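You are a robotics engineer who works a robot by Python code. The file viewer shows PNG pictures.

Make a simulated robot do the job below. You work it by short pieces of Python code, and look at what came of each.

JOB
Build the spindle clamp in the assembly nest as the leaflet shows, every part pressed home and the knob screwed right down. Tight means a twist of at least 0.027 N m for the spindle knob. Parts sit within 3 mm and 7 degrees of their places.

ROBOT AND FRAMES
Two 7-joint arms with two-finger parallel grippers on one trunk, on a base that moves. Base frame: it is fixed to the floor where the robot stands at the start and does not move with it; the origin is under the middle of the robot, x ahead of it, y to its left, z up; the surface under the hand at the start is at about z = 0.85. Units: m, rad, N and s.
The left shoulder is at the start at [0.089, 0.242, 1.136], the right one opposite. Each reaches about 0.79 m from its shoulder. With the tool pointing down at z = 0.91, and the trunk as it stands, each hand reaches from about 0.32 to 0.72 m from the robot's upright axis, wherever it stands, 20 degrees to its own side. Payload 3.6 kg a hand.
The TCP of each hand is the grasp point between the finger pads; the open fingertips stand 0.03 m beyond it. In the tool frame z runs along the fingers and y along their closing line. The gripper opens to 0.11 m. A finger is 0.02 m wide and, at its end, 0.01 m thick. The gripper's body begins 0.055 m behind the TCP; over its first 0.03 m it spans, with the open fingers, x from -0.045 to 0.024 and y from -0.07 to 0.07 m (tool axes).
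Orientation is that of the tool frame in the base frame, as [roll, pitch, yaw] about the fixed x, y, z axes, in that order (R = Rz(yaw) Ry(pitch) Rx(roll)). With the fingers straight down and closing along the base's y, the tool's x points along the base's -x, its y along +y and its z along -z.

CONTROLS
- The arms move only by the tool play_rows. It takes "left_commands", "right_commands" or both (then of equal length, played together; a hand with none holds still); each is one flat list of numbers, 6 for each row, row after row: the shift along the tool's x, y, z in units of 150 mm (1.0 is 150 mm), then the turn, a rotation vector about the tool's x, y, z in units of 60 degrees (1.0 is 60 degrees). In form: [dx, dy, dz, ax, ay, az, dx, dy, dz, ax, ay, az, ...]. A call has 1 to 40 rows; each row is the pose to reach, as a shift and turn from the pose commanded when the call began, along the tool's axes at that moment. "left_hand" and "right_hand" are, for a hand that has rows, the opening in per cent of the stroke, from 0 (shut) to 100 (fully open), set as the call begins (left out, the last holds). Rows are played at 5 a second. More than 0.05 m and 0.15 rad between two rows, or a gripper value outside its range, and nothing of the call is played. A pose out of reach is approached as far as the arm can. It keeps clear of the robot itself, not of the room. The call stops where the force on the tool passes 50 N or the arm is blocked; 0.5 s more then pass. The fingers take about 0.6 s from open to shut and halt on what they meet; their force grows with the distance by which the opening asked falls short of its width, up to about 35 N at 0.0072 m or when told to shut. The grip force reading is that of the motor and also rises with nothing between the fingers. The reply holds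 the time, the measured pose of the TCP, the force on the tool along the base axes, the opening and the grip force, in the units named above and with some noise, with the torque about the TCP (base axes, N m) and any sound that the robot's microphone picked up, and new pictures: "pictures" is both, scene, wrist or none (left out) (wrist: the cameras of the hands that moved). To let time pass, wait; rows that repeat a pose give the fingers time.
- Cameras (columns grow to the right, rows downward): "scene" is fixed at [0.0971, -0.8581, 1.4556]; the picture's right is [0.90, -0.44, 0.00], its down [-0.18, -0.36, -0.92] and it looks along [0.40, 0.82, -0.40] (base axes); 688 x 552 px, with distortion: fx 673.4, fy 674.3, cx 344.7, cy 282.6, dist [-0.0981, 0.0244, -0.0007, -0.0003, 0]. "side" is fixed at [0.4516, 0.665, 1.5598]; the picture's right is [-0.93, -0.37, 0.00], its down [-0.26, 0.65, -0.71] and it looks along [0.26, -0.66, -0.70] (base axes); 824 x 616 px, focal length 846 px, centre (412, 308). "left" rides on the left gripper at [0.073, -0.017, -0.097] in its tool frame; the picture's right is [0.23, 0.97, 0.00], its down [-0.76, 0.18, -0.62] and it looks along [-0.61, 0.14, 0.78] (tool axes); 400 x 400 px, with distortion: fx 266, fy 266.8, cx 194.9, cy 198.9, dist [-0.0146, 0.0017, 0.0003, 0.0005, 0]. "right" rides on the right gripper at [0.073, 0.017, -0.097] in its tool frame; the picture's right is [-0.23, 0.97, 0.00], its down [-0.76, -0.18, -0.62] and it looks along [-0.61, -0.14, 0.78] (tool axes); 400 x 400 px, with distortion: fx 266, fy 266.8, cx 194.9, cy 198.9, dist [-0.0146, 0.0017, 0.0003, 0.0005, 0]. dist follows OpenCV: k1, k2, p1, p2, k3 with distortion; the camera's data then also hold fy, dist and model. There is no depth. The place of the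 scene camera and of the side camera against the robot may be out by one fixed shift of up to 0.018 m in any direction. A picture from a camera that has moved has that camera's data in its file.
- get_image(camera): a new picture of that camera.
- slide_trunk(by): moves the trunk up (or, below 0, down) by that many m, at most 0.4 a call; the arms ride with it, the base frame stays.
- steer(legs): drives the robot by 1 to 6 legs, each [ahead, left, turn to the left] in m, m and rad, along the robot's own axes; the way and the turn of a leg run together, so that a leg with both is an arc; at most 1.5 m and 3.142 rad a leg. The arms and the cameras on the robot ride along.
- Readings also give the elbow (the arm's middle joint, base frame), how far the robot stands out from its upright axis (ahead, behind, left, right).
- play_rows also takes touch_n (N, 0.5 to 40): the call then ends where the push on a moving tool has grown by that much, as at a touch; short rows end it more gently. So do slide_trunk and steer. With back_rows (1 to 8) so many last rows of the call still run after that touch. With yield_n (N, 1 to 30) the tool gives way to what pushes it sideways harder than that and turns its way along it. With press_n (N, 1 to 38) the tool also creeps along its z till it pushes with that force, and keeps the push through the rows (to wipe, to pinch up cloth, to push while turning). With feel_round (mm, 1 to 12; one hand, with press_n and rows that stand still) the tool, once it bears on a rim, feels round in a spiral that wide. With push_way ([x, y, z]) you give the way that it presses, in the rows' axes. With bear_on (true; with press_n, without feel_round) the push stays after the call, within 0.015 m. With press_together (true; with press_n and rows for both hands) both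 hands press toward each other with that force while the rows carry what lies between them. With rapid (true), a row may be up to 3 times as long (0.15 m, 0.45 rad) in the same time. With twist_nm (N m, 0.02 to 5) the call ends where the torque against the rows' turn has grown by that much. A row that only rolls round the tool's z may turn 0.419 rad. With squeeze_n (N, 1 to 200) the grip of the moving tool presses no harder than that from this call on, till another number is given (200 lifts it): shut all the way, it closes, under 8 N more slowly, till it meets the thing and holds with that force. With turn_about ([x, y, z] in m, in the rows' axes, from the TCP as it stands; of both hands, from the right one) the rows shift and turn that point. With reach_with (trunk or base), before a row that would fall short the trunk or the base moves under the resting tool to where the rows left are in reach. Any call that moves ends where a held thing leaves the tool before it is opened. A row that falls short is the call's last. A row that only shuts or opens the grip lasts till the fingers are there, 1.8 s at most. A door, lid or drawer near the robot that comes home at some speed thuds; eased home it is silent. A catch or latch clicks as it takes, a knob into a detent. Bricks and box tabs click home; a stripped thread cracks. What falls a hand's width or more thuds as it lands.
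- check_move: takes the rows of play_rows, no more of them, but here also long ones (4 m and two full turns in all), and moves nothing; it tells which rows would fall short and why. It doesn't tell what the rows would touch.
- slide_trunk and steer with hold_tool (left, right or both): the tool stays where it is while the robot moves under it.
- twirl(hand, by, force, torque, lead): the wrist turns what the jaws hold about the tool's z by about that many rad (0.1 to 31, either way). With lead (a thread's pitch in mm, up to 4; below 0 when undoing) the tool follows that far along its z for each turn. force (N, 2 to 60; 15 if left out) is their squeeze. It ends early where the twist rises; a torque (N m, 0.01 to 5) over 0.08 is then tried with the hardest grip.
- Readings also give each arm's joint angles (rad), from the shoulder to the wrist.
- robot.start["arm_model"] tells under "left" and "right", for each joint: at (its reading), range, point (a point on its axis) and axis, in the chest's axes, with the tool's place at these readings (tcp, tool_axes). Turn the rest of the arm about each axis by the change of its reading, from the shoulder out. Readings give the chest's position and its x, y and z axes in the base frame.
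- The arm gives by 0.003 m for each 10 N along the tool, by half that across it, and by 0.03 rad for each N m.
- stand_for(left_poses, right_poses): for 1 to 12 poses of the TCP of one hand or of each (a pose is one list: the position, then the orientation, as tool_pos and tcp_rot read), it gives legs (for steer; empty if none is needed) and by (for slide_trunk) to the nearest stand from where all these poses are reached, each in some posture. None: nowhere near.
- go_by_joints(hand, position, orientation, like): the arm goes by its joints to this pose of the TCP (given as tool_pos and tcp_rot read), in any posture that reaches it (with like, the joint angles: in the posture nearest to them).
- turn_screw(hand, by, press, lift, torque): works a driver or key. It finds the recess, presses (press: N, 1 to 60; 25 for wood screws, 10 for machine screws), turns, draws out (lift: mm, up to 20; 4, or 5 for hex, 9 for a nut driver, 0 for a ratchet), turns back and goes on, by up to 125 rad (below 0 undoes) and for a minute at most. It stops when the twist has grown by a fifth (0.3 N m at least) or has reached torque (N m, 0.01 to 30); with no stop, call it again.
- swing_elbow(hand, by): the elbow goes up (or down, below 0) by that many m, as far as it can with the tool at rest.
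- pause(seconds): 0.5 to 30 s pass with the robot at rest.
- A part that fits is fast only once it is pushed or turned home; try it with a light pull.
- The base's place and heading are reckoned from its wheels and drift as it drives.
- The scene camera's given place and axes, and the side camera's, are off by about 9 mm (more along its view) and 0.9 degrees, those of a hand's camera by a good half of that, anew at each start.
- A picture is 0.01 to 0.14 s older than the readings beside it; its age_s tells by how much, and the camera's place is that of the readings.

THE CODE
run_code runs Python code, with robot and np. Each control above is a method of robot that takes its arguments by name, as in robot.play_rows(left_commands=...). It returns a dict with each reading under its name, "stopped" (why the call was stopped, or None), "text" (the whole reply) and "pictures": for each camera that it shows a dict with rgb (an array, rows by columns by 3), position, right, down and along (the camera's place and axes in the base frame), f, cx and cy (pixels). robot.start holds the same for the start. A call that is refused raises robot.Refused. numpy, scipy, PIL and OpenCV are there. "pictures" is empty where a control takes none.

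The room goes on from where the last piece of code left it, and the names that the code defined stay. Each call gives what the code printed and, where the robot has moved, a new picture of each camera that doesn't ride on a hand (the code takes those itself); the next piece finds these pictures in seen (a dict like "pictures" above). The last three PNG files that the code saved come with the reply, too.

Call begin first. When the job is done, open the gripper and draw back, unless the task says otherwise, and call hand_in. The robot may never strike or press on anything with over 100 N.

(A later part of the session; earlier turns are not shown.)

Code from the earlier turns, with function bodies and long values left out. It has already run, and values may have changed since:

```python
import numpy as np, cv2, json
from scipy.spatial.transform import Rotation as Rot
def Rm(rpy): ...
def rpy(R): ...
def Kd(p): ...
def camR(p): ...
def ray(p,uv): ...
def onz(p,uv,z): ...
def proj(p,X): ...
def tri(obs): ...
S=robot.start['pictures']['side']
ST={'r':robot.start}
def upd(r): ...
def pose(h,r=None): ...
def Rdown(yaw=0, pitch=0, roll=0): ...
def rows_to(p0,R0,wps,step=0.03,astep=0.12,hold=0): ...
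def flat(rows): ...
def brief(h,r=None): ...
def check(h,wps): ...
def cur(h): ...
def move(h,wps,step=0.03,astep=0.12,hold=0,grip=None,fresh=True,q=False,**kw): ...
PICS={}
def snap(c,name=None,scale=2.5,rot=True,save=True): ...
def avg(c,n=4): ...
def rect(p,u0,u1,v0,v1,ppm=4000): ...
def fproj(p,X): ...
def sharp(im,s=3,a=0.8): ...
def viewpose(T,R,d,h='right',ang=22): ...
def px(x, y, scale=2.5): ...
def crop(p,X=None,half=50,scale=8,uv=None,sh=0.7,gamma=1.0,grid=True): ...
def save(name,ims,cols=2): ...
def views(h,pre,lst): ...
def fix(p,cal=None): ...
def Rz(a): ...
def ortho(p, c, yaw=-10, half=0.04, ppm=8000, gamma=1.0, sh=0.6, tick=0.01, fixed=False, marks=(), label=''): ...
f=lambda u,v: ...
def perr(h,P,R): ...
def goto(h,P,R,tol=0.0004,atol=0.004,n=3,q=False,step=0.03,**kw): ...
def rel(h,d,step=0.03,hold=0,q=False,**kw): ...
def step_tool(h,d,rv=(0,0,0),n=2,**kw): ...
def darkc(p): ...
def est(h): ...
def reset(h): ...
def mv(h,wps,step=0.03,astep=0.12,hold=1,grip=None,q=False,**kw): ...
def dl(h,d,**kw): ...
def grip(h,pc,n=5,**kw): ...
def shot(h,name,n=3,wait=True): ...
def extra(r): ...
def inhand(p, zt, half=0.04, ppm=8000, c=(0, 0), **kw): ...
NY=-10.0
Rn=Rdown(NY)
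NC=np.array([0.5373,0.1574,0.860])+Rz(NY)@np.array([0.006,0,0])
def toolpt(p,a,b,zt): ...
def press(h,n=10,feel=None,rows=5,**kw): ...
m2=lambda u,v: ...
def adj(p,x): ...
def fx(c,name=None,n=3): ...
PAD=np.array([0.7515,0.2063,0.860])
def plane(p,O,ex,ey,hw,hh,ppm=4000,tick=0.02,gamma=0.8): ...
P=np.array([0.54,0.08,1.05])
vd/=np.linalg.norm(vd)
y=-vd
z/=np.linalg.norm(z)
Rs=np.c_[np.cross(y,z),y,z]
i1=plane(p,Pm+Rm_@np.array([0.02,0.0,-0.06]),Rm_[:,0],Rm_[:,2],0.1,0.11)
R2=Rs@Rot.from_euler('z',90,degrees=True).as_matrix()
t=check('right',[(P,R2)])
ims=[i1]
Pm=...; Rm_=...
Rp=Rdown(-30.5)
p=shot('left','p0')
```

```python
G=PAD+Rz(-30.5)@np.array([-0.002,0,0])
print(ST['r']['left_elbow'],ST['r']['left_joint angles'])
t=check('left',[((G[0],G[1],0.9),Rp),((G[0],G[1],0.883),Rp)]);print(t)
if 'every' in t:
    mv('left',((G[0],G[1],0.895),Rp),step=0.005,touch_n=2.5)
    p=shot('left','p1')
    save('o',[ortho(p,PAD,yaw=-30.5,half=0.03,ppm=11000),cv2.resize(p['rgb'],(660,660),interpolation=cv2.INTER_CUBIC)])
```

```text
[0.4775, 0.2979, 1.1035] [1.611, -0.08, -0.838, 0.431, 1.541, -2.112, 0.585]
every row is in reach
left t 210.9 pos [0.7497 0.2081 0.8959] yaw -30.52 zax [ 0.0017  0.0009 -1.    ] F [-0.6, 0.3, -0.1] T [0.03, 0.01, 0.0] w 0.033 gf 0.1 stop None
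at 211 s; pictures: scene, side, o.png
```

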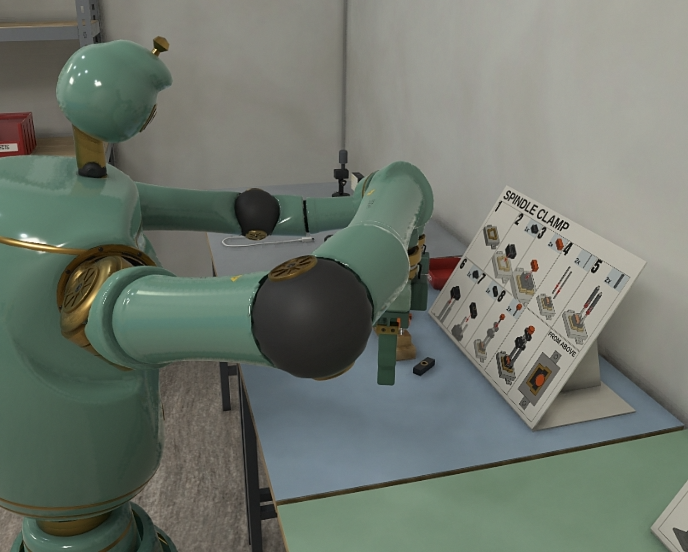

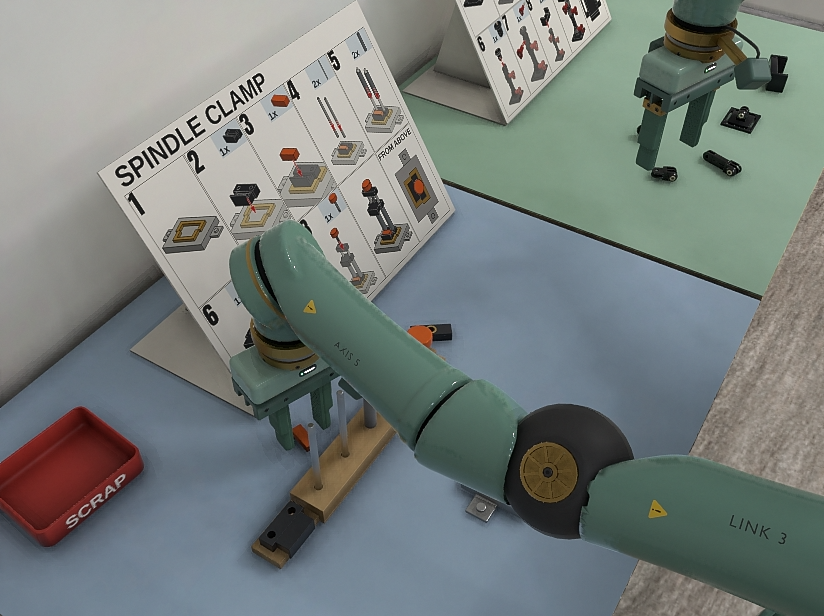

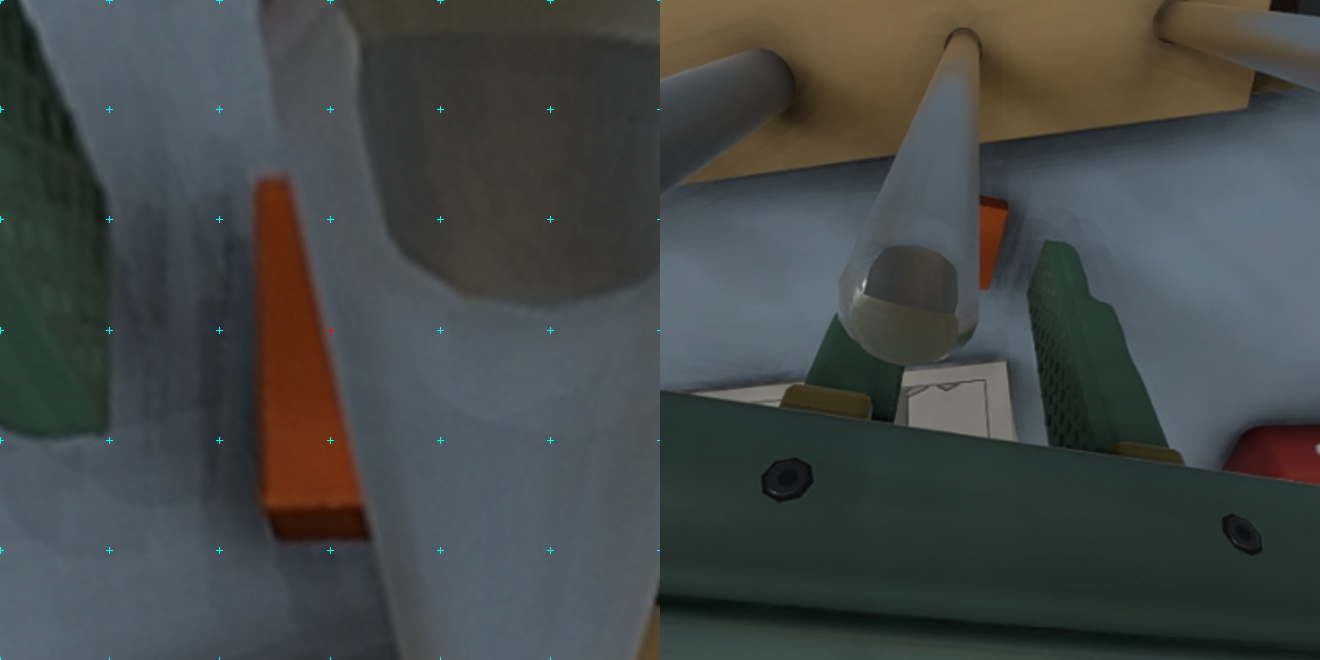

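```python
G=PAD+Rz(-30.5)@np.array([-0.001,-0.001,0])
r=mv('left',((G[0],G[1],0.884),Rp),step=0.002,touch_n=2.5)
if not r['stopped']:
    grip('left',0,n=6,squeeze_n=15)
    dl('left',(0,0,0.06),step=0.015)
    p=shot('left','p2')
    save('o',[inhand(p,0.024,half=0.03,ppm=11000),cv2.resize(p['rgb'],(660,660),interpolation=cv2.INTER_CUBIC)])
```

```text
left t 213.1 pos [0.7494 0.2068 0.8842] yaw -30.57 zax [-0.0121 -0.0028 -0.9999] F [0.7, 0.8, 0.6] T [0.02, 0.01, -0.01] w 0.033 gf 0.1 stop None
left t 215.7 pos [0.7492 0.207  0.8839] yaw -30.51 zax [-0.0079  0.0005 -1.    ] F [-0.2, -0.4, -0.5] T [0.01, 0.02, -0.04] w 0.0113 gf 14.8 stop None
left t 216.8 pos [0.7504 0.2051 0.9436] yaw -30.51 zax [-0.0061 -0.0006 -1.    ] F [0.5, 0.1, 0.4] T [-0.02, -0.01, 0.01] w 0.0113 gf 14.3 stop None
at 217 s; pictures: scene, side, o.png
```

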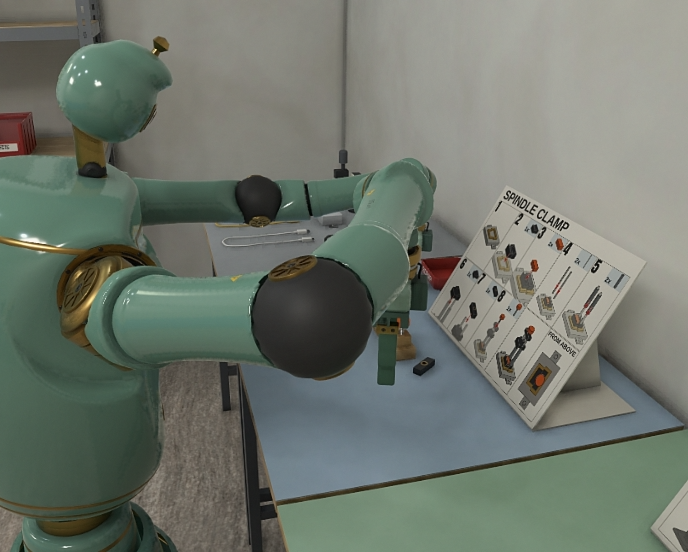

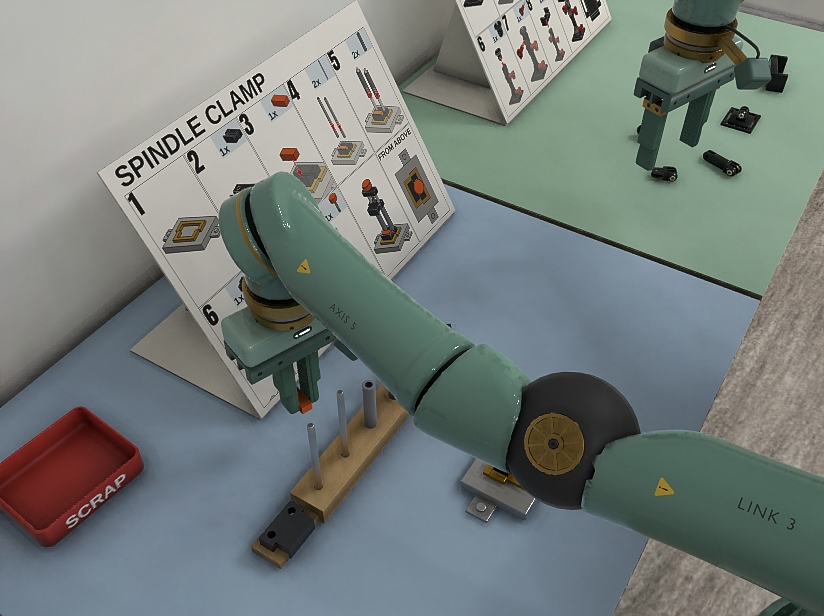

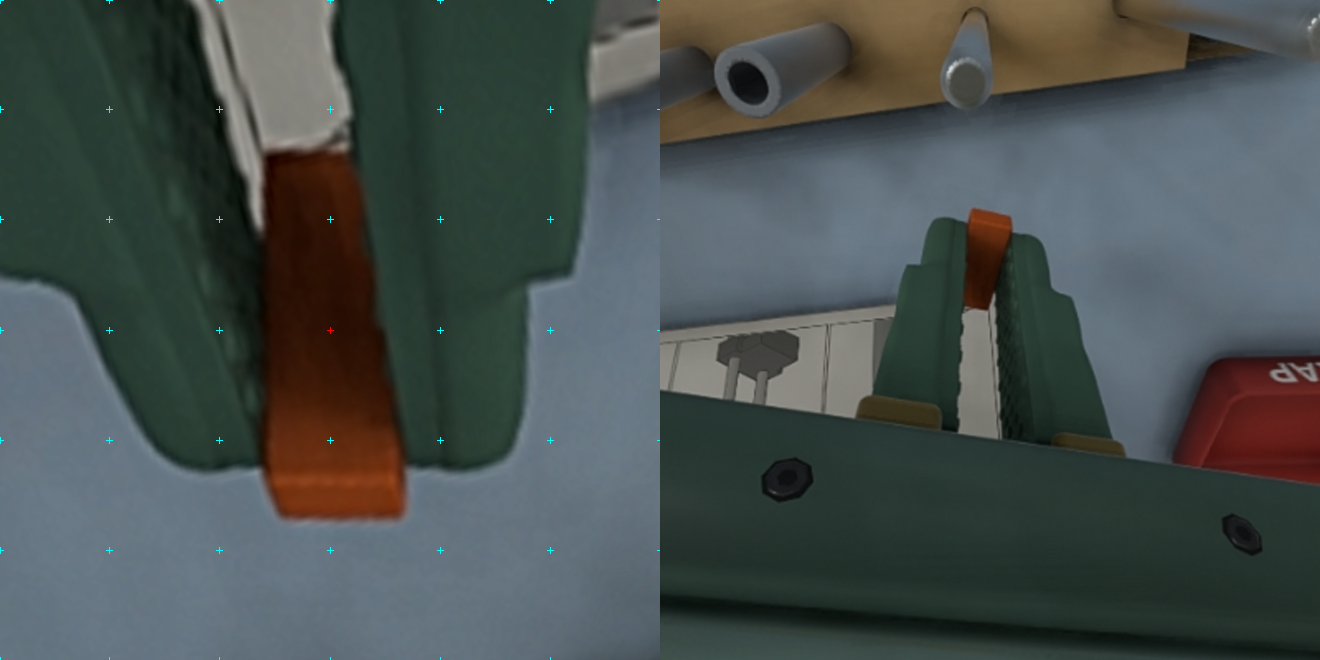

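```python
dl('left',(0,0,0.085),step=0.02)
R100=Rdown(-100)
wp=[((0.62,0.28,1.03),Rdown(-60)),((0.56,0.31,0.97),R100),((0.56,0.31,0.895),R100)]
print(check('left',wp))
mv('left',wp)
r=dl('left',(0,0,-0.018),step=0.001,touch_n=2.5)
```

```text
left t 218.7 pos [0.7494 0.2054 1.028 ] yaw -30.51 zax [-0.0061 -0.0006 -1.    ] F [0.6, 0.0, 0.1] T [-0.02, -0.01, -0.03] w 0.0113 gf 14.4 stop None
every row is in reach
left t 222.1 pos [0.5586 0.3085 0.8955] yaw -99.79 zax [-0.0026  0.0004 -1.    ] F [-0.1, 0.1, 0.3] T [-0.05, -0.03, 0.0] w 0.0113 gf 15.0 stop None
left t 225.4 pos [0.5605 0.3094 0.8831] yaw -99.67 zax [-0.0012  0.0022 -1.    ] F [-0.2, 0.2, 2.4] T [0.01, -0.04, 0.0] w 0.0113 gf 15.0 stop stopped in row 14 (left hand): the force on the tool changed by as much as was asked; the commanded pose now lies on the row's line, as far along as the tool got
at 225 s; pictures: scene, side
```

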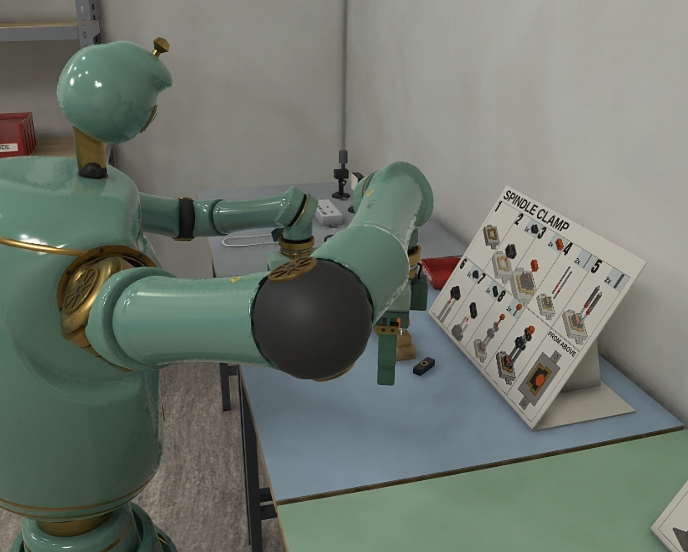

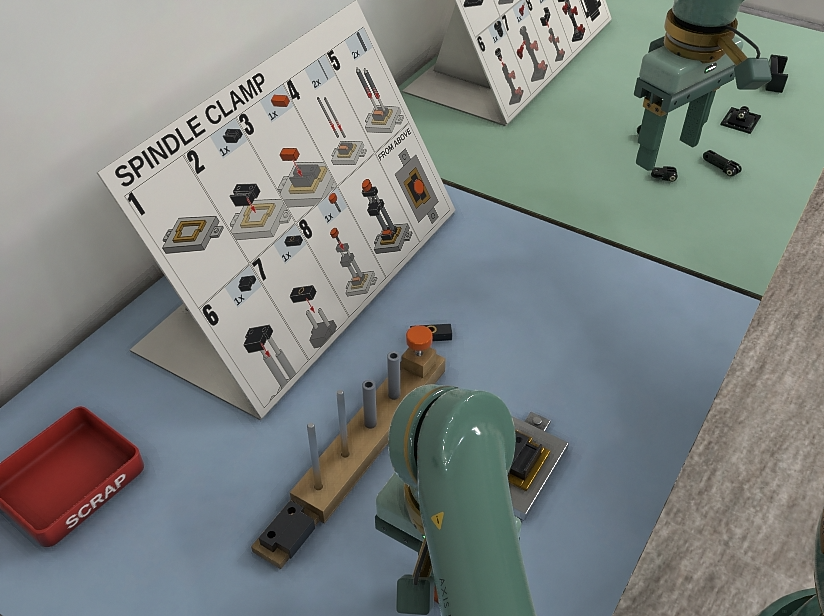

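```python
dl('left',(0,0,0.0004),q=True)
grip('left',42)
dl('left',(0,0,0.045),step=0.015)
p=shot('left','p3')
mv('left',((0.535,0.165,0.925),R100),grip=70)
p1=shot('left','d0')
mv('left',((0.52,0.175,0.925),Rdown(-100,25)))
p2=shot('left','d1')
mv('left',((0.553,0.157,0.925),Rdown(-10,-15)))
p3=shot('left','d2')
mv('left',((0.535,0.157,0.92),Rdown(-10,0)))
p4=shot('left','d3')
save('o',[ortho(q,NC+[0,0,0.015],yaw=NY,half=0.035,ppm=10000,gamma=0.6,tick=0.01) for q in (p1,p2,p3,p4)],2)
```

```text
left t 227.3 pos [0.5587 0.3104 0.8831] yaw -99.67 zax [-0.0022  0.0024 -1.    ] F [-0.1, 0.0, 0.2] T [0.01, 0.0, -0.03] w 0.0465 gf 0.1 stop None
left t 228.3 pos [0.5609 0.311  0.9288] yaw -99.67 zax [-0.0012  0.0022 -1.    ] F [0.6, -0.2, -0.7] T [0.01, -0.02, -0.01] w 0.0465 gf 0.0 stop None
left t 230.4 pos [0.5341 0.1655 0.9239] yaw -99.67 zax [-0.0022  0.0024 -1.    ] F [0.9, 0.0, -0.2] T [-0.01, 0.02, -0.02] w 0.0765 gf 0.1 stop None
left t 232.9 pos [0.5196 0.1758 0.9241] yaw -100.23 zax [-0.0764 -0.4163 -0.906 ] F [0.6, -0.3, -0.7] T [0.04, 0.02, -0.01] w 0.0765 gf 0.0 stop None
left t 236.8 pos [0.5535 0.1554 0.9256] yaw -10.34 zax [-0.2549  0.0459 -0.9659] F [-0.1, 0.2, 0.6] T [0.0, -0.02, 0.02] w 0.0765 gf 0.0 stop None
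left t 238.5 pos [0.5351 0.1564 0.9226] yaw -9.89 zax [ 0.0019 -0.0009 -1.    ] F [-0.4, -0.3, -0.1] T [0.01, -0.03, 0.0] w 0.0765 gf 0.0 stop None
at 239 s; pictures: scene, side, o.png
```

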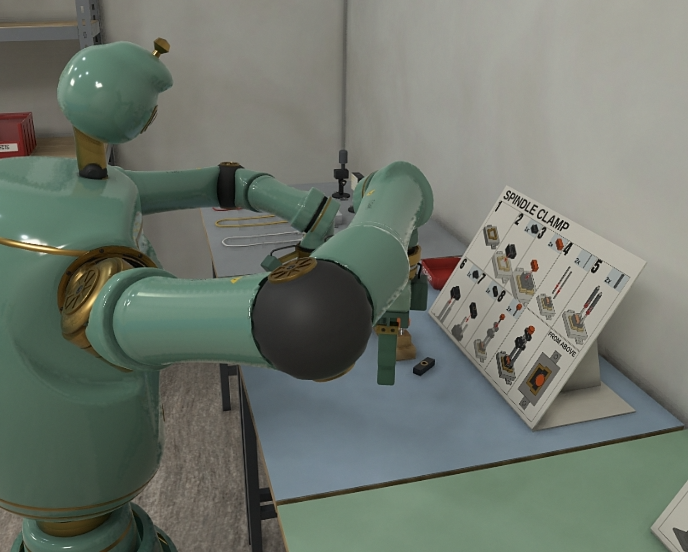

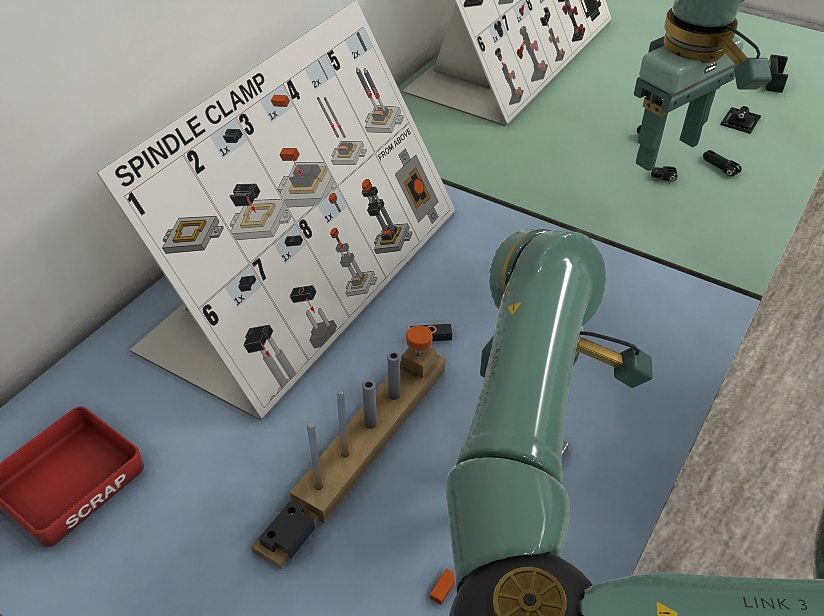

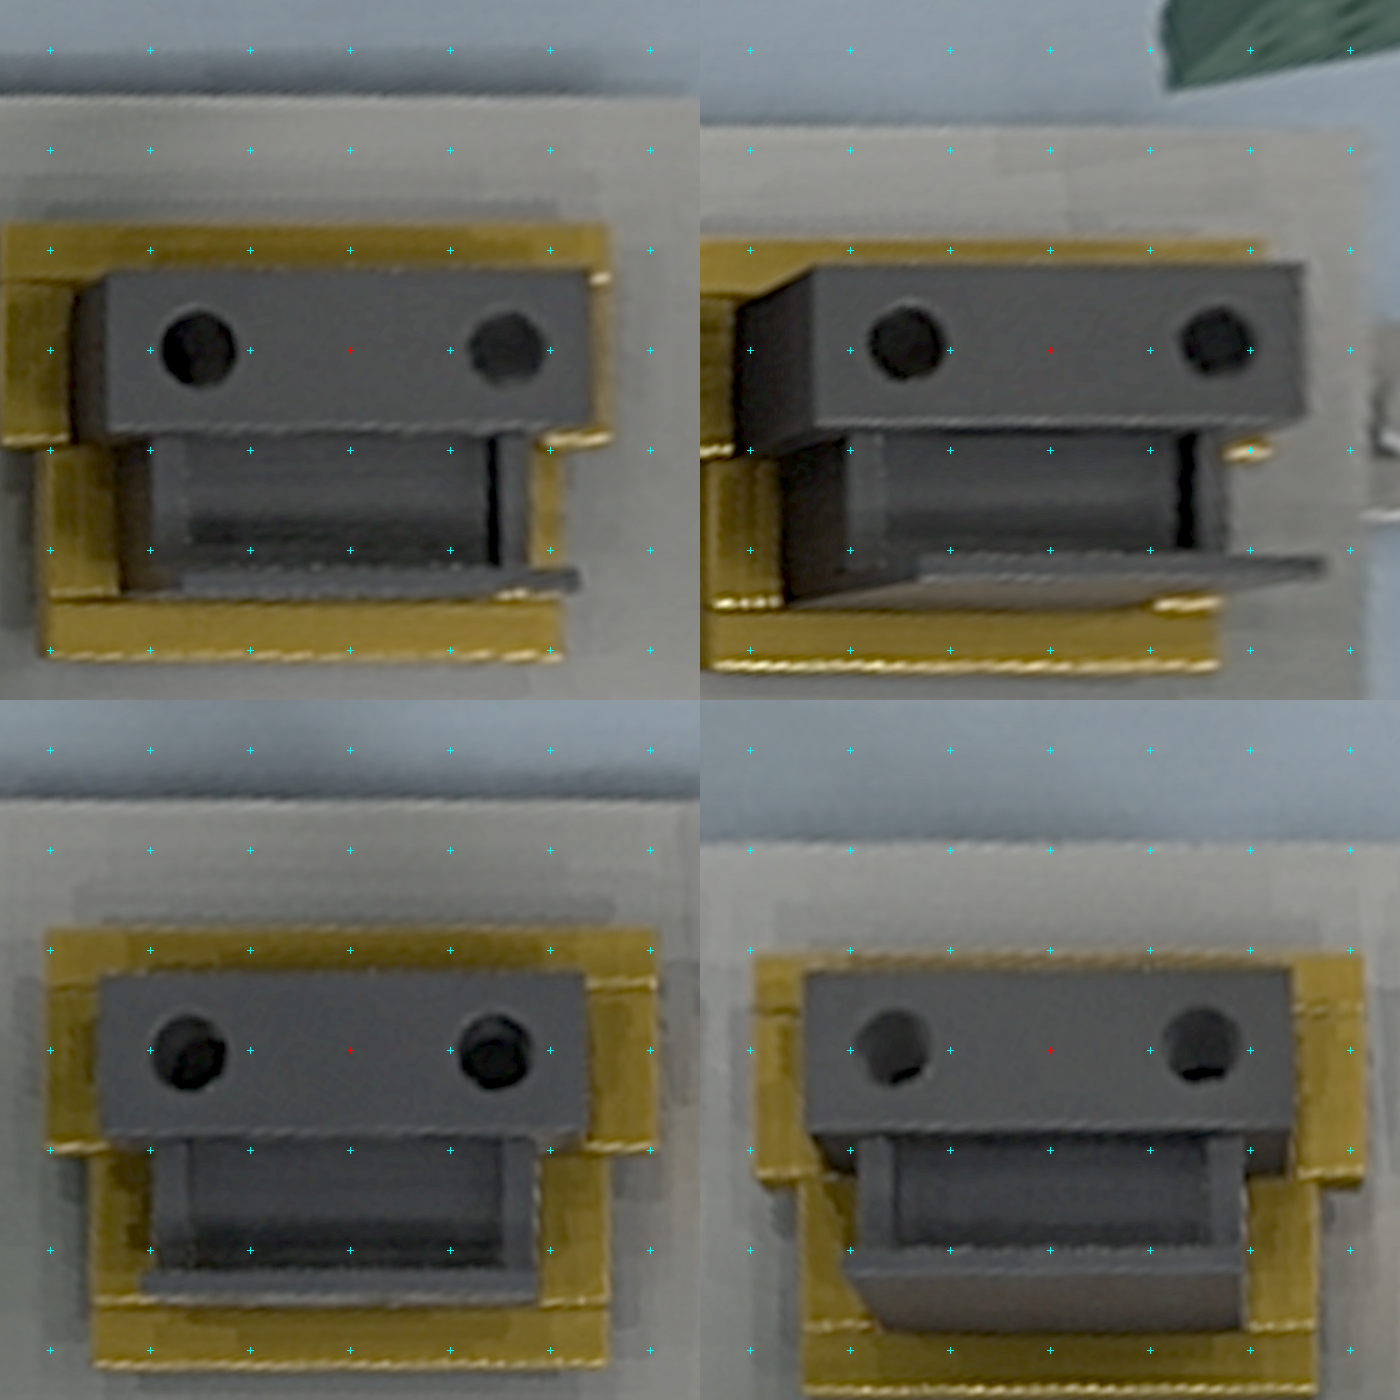

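```python
PAD=np.array([0.5595,0.3085,0.8595])
mv('left',[((0.545,0.2,0.94),Rn),((PAD[0]+0.005,PAD[1],0.93),Rn),((PAD[0]+0.005,PAD[1],0.903),Rn)],grip=45)
p=shot('left','p4')
save('o',[ortho(PICS['p3'],PAD,yaw=NY,half=0.03,ppm=11000),ortho(p,PAD,yaw=NY,half=0.03,ppm=11000)])
```

```text
left t 240.9 pos [0.5655 0.3077 0.9012] yaw -10.00 zax [ 0.0018 -0.007  -1.    ] F [-0.1, 0.2, 1.3] T [0.0, 0.0, 0.02] w 0.0494 gf 0.0 stop None
at 241 s; pictures: scene, side, o.png
```

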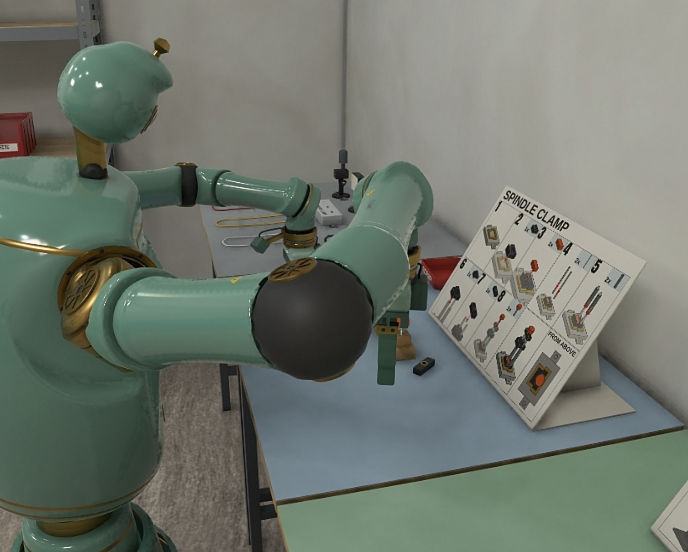

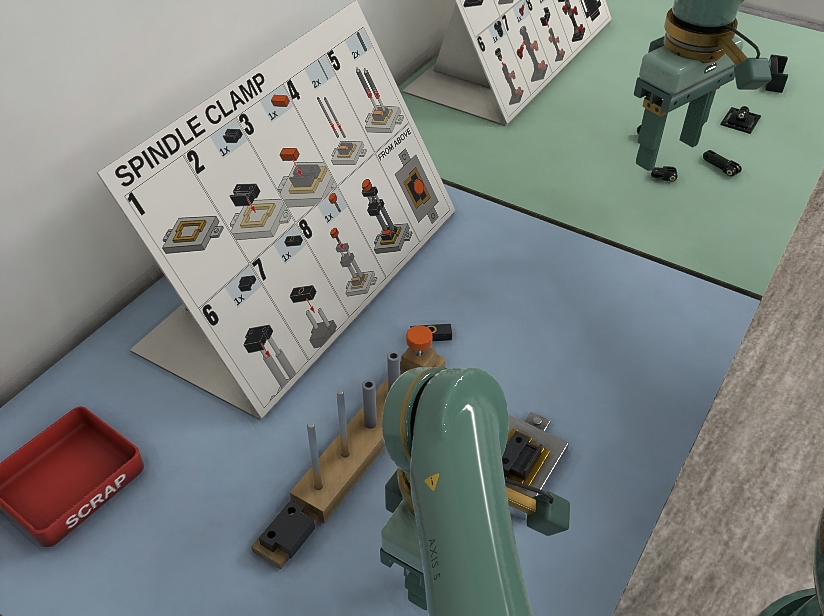

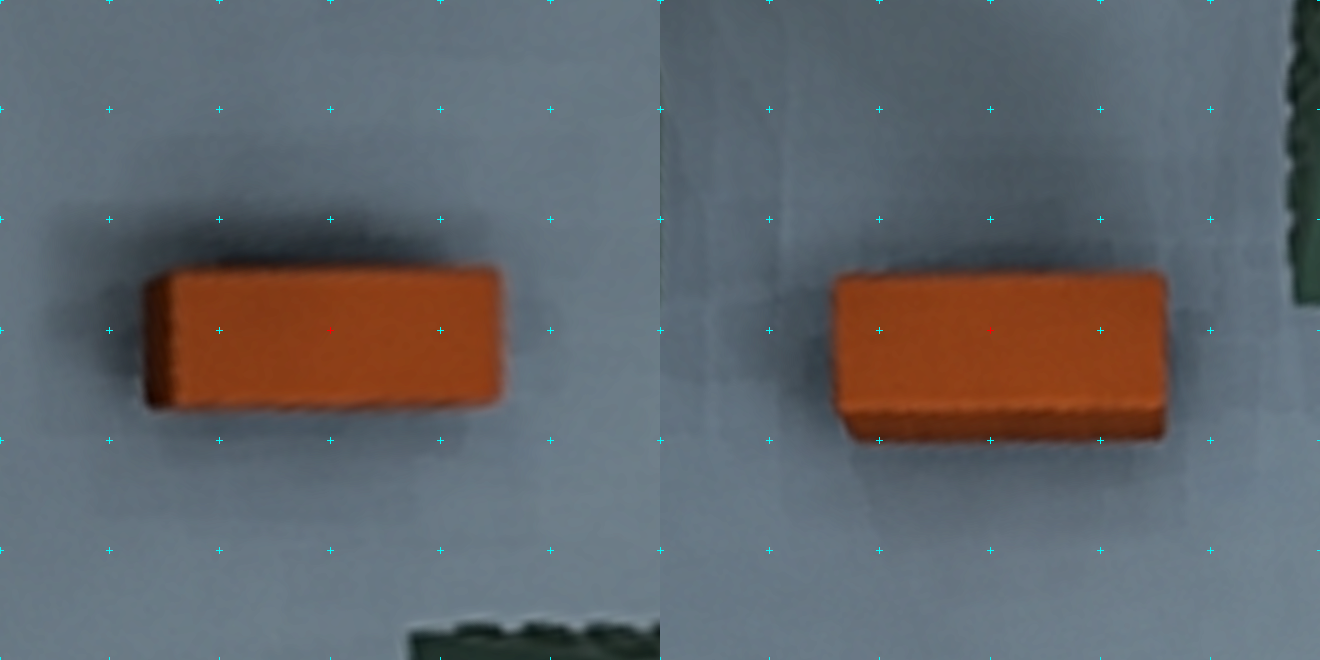

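```python
PAD=PAD+Rz(NY)@np.array([-0.0012,-0.0009,0])
G=PAD+Rz(NY)@np.array([0.0055,0,0])
mv('left',((G[0],G[1],0.887),Rn),step=0.005)
r=dl('left',(0,0,-0.012),step=0.0007,touch_n=2.5)
dl('left',(0,0,0.0045))
p=shot('left','p5')
save('o',[inhand(p,0.026,half=0.03,ppm=11000)])
```

```text
left t 242.4 pos [0.5633 0.3059 0.8878] yaw -10.00 zax [ 0.0042  0.0009 -1.    ] F [-0.5, 0.7, 0.2] T [0.01, 0.0, -0.01] w 0.0494 gf 0.0 stop None
left t 245.8 pos [0.5629 0.3065 0.8796] yaw -10.00 zax [ 0.0062  0.0005 -1.    ] F [0.5, -0.6, -1.1] T [-0.04, 0.01, 0.02] w 0.0496 gf 0.1 stop stopped in row 15 (left hand): the force on the tool changed by as much as was asked; the commanded pose now lies on the row's line, as far along as the tool got
left t 246.5 pos [0.5637 0.3078 0.8858] yaw -10.00 zax [ 0.0062  0.0005 -1.    ] F [-0.2, 0.4, 0.5] T [0.01, 0.05, -0.02] w 0.0496 gf 0.0 stop None
at 247 s; pictures: scene, side, o.png
```

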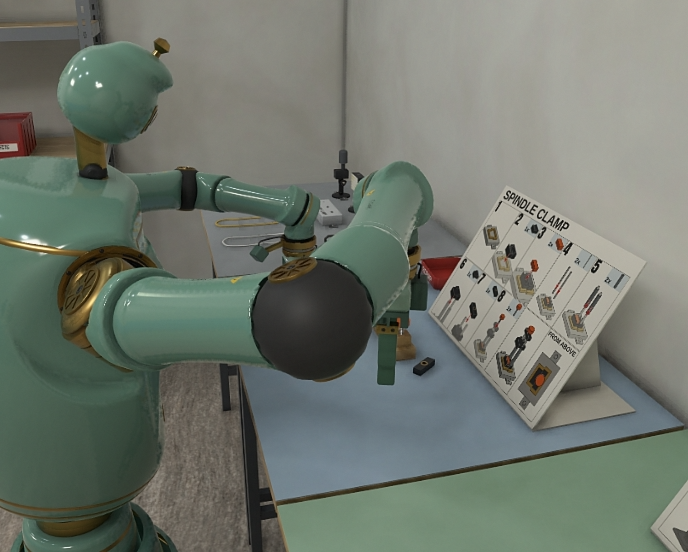

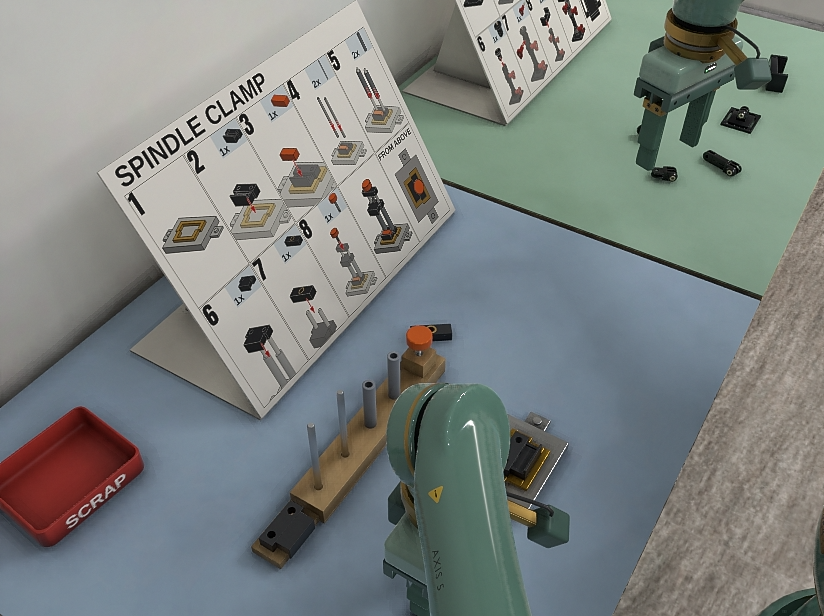

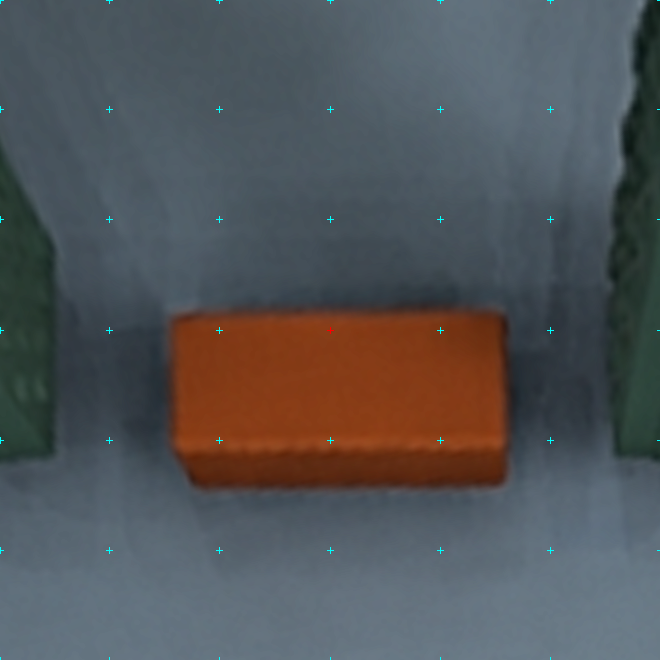

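```python
dl('left',Rz(NY)@np.array([0.0003,-0.0006,-0.0004]))
grip('left',0,n=6,squeeze_n=25)
p=shot('left','p6')
dl('left',(0,0,0.012),step=0.005)
p2=shot('left','p7')
save('o',[inhand(q,0.026,half=0.03,ppm=11000) for q in(p,p2)])
```

```text
left t 247.6 pos [0.564  0.3066 0.8842] yaw -10.00 zax [ 0.0062  0.0005 -1.    ] F [0.4, -0.4, 0.2] T [0.02, 0.01, -0.01] w 0.0496 gf 0.1 stop None
left t 249.8 pos [0.5645 0.307  0.8846] yaw -9.89 zax [-0.0035  0.0032 -1.    ] F [-0.4, 0.6, 2.0] T [0.0, 0.03, -0.02] w 0.0289 gf 20.9 stop None
left t 251.2 pos [0.5644 0.3071 0.8964] yaw -9.89 zax [-0.0035  0.0032 -1.    ] F [0.3, -0.2, -0.2] T [-0.03, -0.01, 0.01] w 0.0289 gf 21.2 stop None
at 252 s; pictures: scene, side, o.png
```

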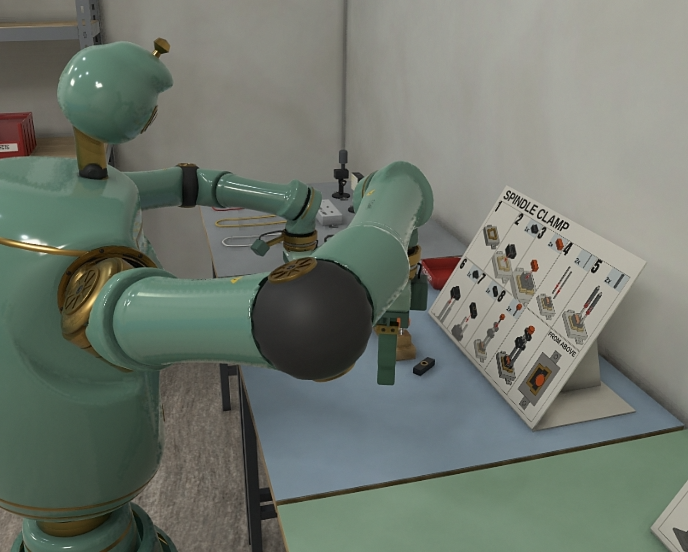

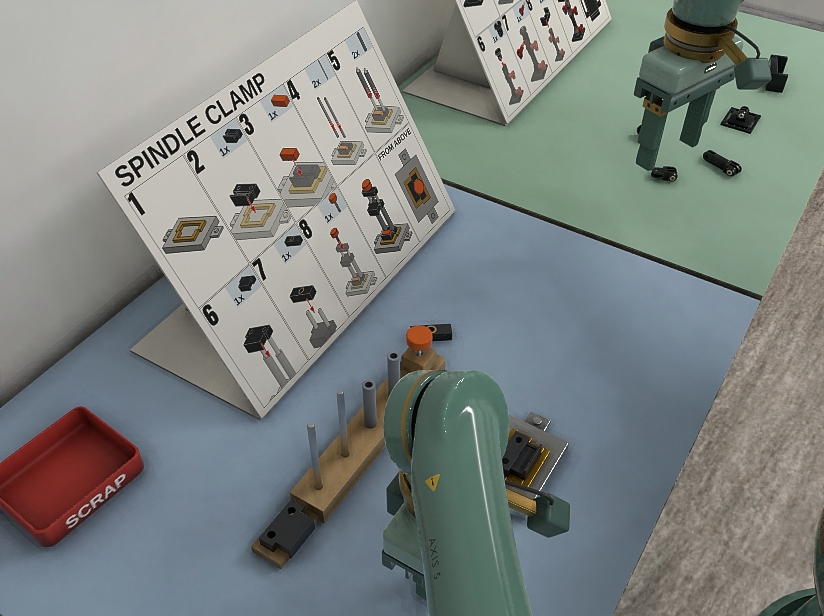

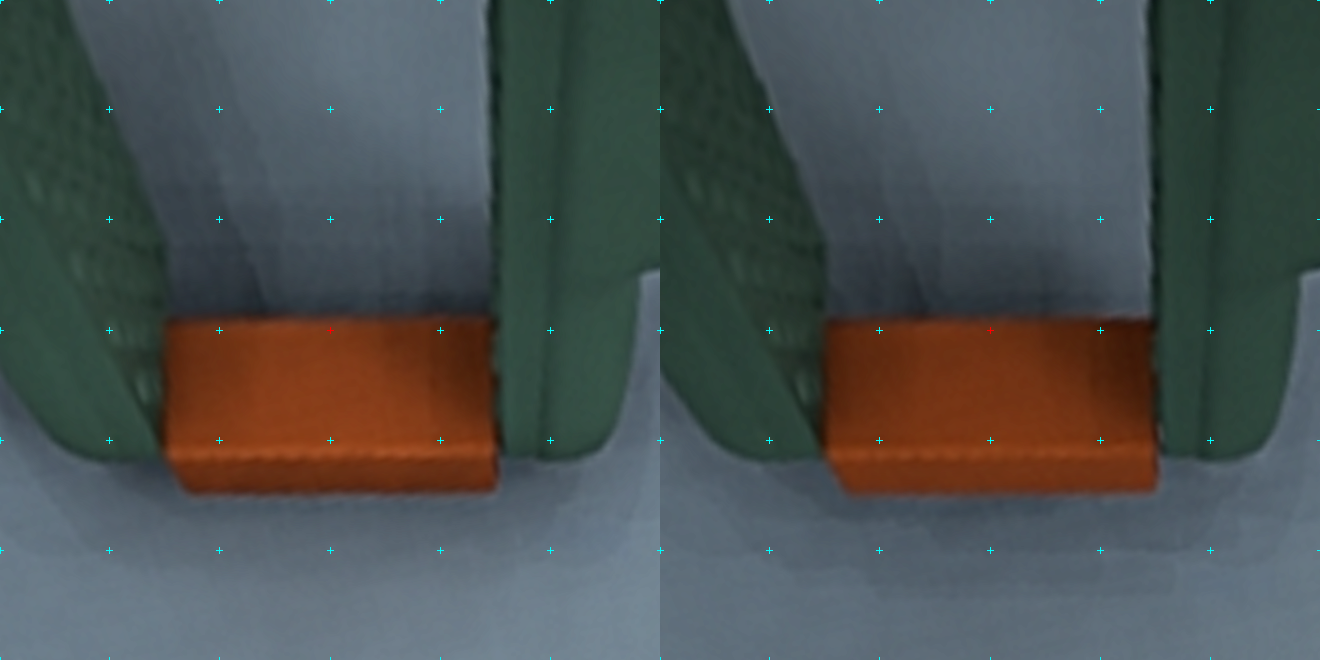

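```python
T=NC+Rz(NY)@np.array([-0.0097,0,0])
mv('left',[((0.564,0.30,0.94),Rn),((T[0],T[1],0.94),Rn)])
mv('left',((T[0],T[1],0.9175),Rn),step=0.005,touch_n=2.5)
p=shot('left','p8')
wall=[(-0.0215,0.019),(-0.0215,-0.019),(-0.024,-0.019),(-0.024,0.019)]
blk=[(0.008,0.024),(0.008,-0.024),(-0.008,-0.024),(-0.008,0.024)]
save('o',[ortho(p,NC+[0,0,0.020],yaw=NY,half=0.033,ppm=11000,gamma=0.6,marks=[wall]),ortho(p,NC+[0,0,0.015],yaw=NY,half=0.033,ppm=11000,gamma=0.6,marks=[blk])])
print(Rz(-NY)@(toolpt(p,-0.00505,0,0.034)-NC))
```

```text
left t 253.8 pos [0.5317 0.1582 0.9413] yaw -9.89 zax [-0.0035  0.0032 -1.    ] F [-0.3, -1.2, -0.9] T [-0.02, 0.03, -0.03] w 0.0289 gf 21.5 stop None
left t 255.5 pos [0.534  0.1592 0.9174] yaw -9.89 zax [-0.0035  0.0032 -1.    ] F [0.2, 0.8, -1.5] T [-0.03, -0.01, 0.02] w 0.0289 gf 20.3 stop None
[-0.0147  0.0006  0.0233]
at 256 s; pictures: scene, side, o.png
```

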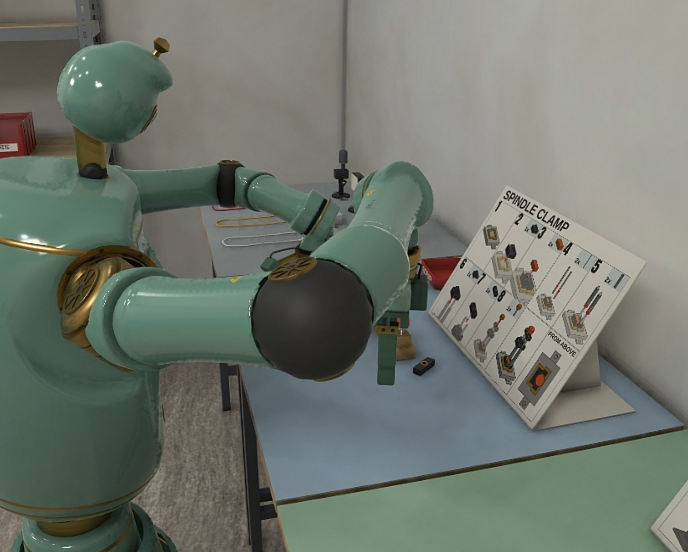

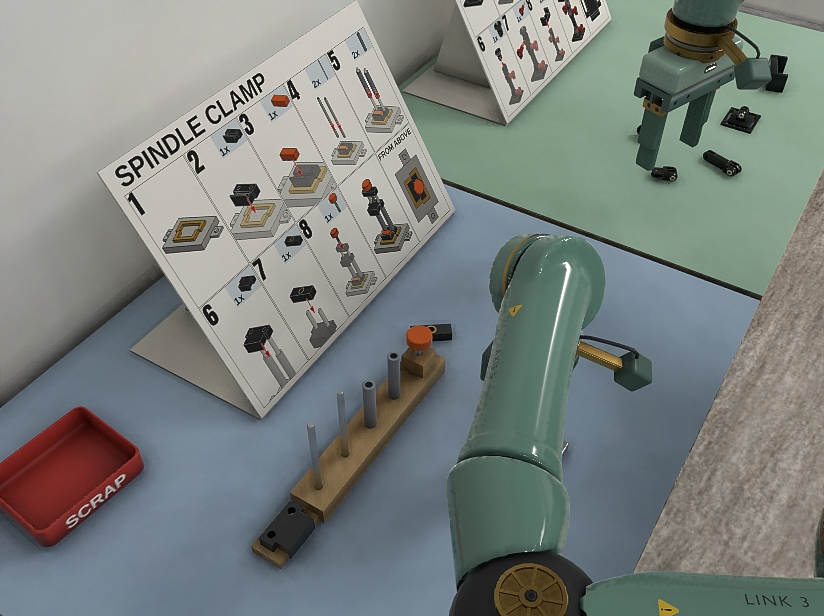

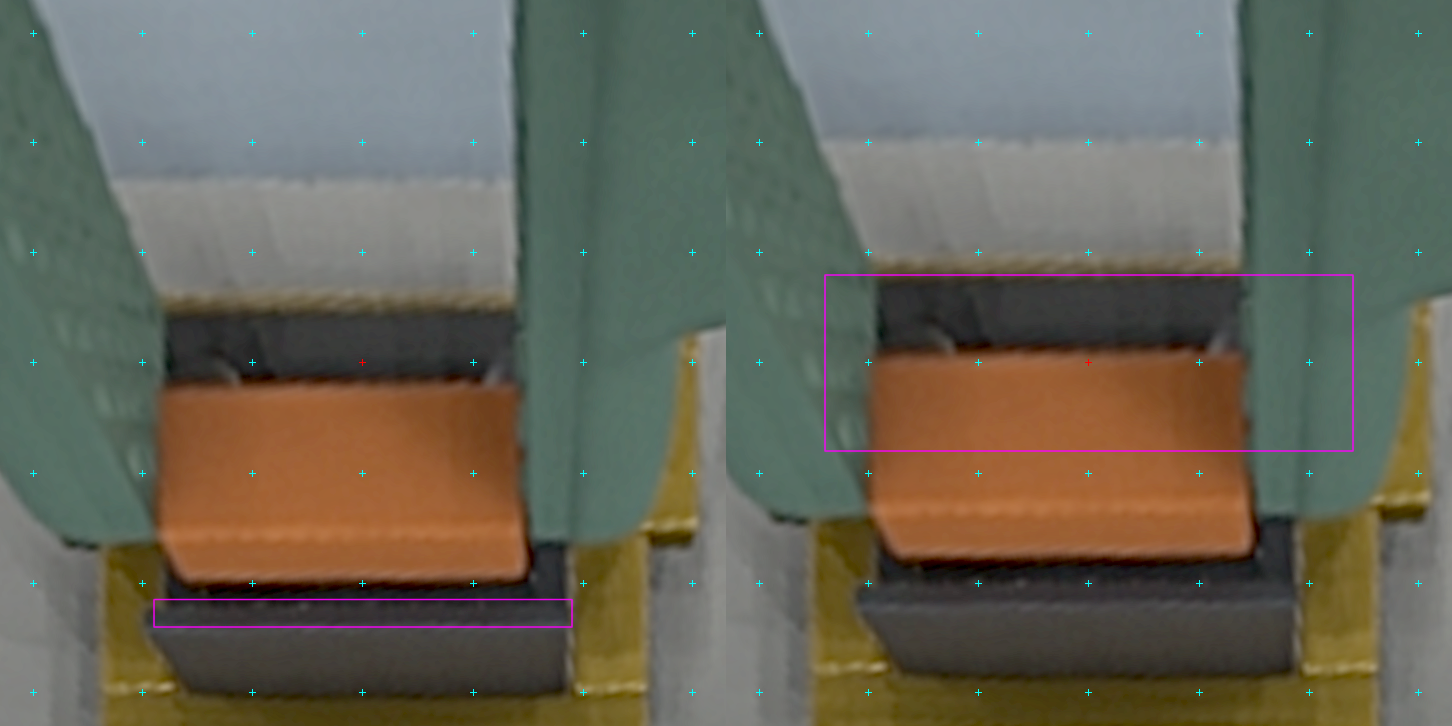

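```python
r=dl('left',Rz(NY)@np.array([-0.0003,-0.0002,-0.016]),step=0.001,touch_n=3);extra(r)
p=shot('left','p9')
save('o',[ortho(p,NC+[0,0,0.020],yaw=NY,half=0.033,ppm=11000,gamma=0.6,marks=[wall]),inhand(p,0.026,half=0.03,ppm=11000)])
print(Rz(-NY)@(toolpt(p,-0.00505,0,0.034)-NC),ST['r']['left_mean force'])
```

```text
left t 259.2 pos [0.5332 0.1584 0.9073] yaw -9.89 zax [-0.0055  0.0036 -1.    ] F [-1.5, 0.6, 0.9] T [-0.01, 0.02, -0.01] w 0.0289 gf 20.7 stop stopped in row 14 (left hand): the force on the tool changed by as much as was asked; the commanded pose now lies on the row's line, as far along as the tool got
["left joints allow a turn about the tool's z of: [5.411, -1.92]", 'heard: snap', "stopped in row 14 (left hand): the force on the tool changed by as much as was asked; the commanded pose now lies on the row's line, as far along as the tool got"]
[-0.0154  0.0005  0.0131] [-1.47, 0.58, 1.11]
at 260 s; pictures: scene, side, o.png
```

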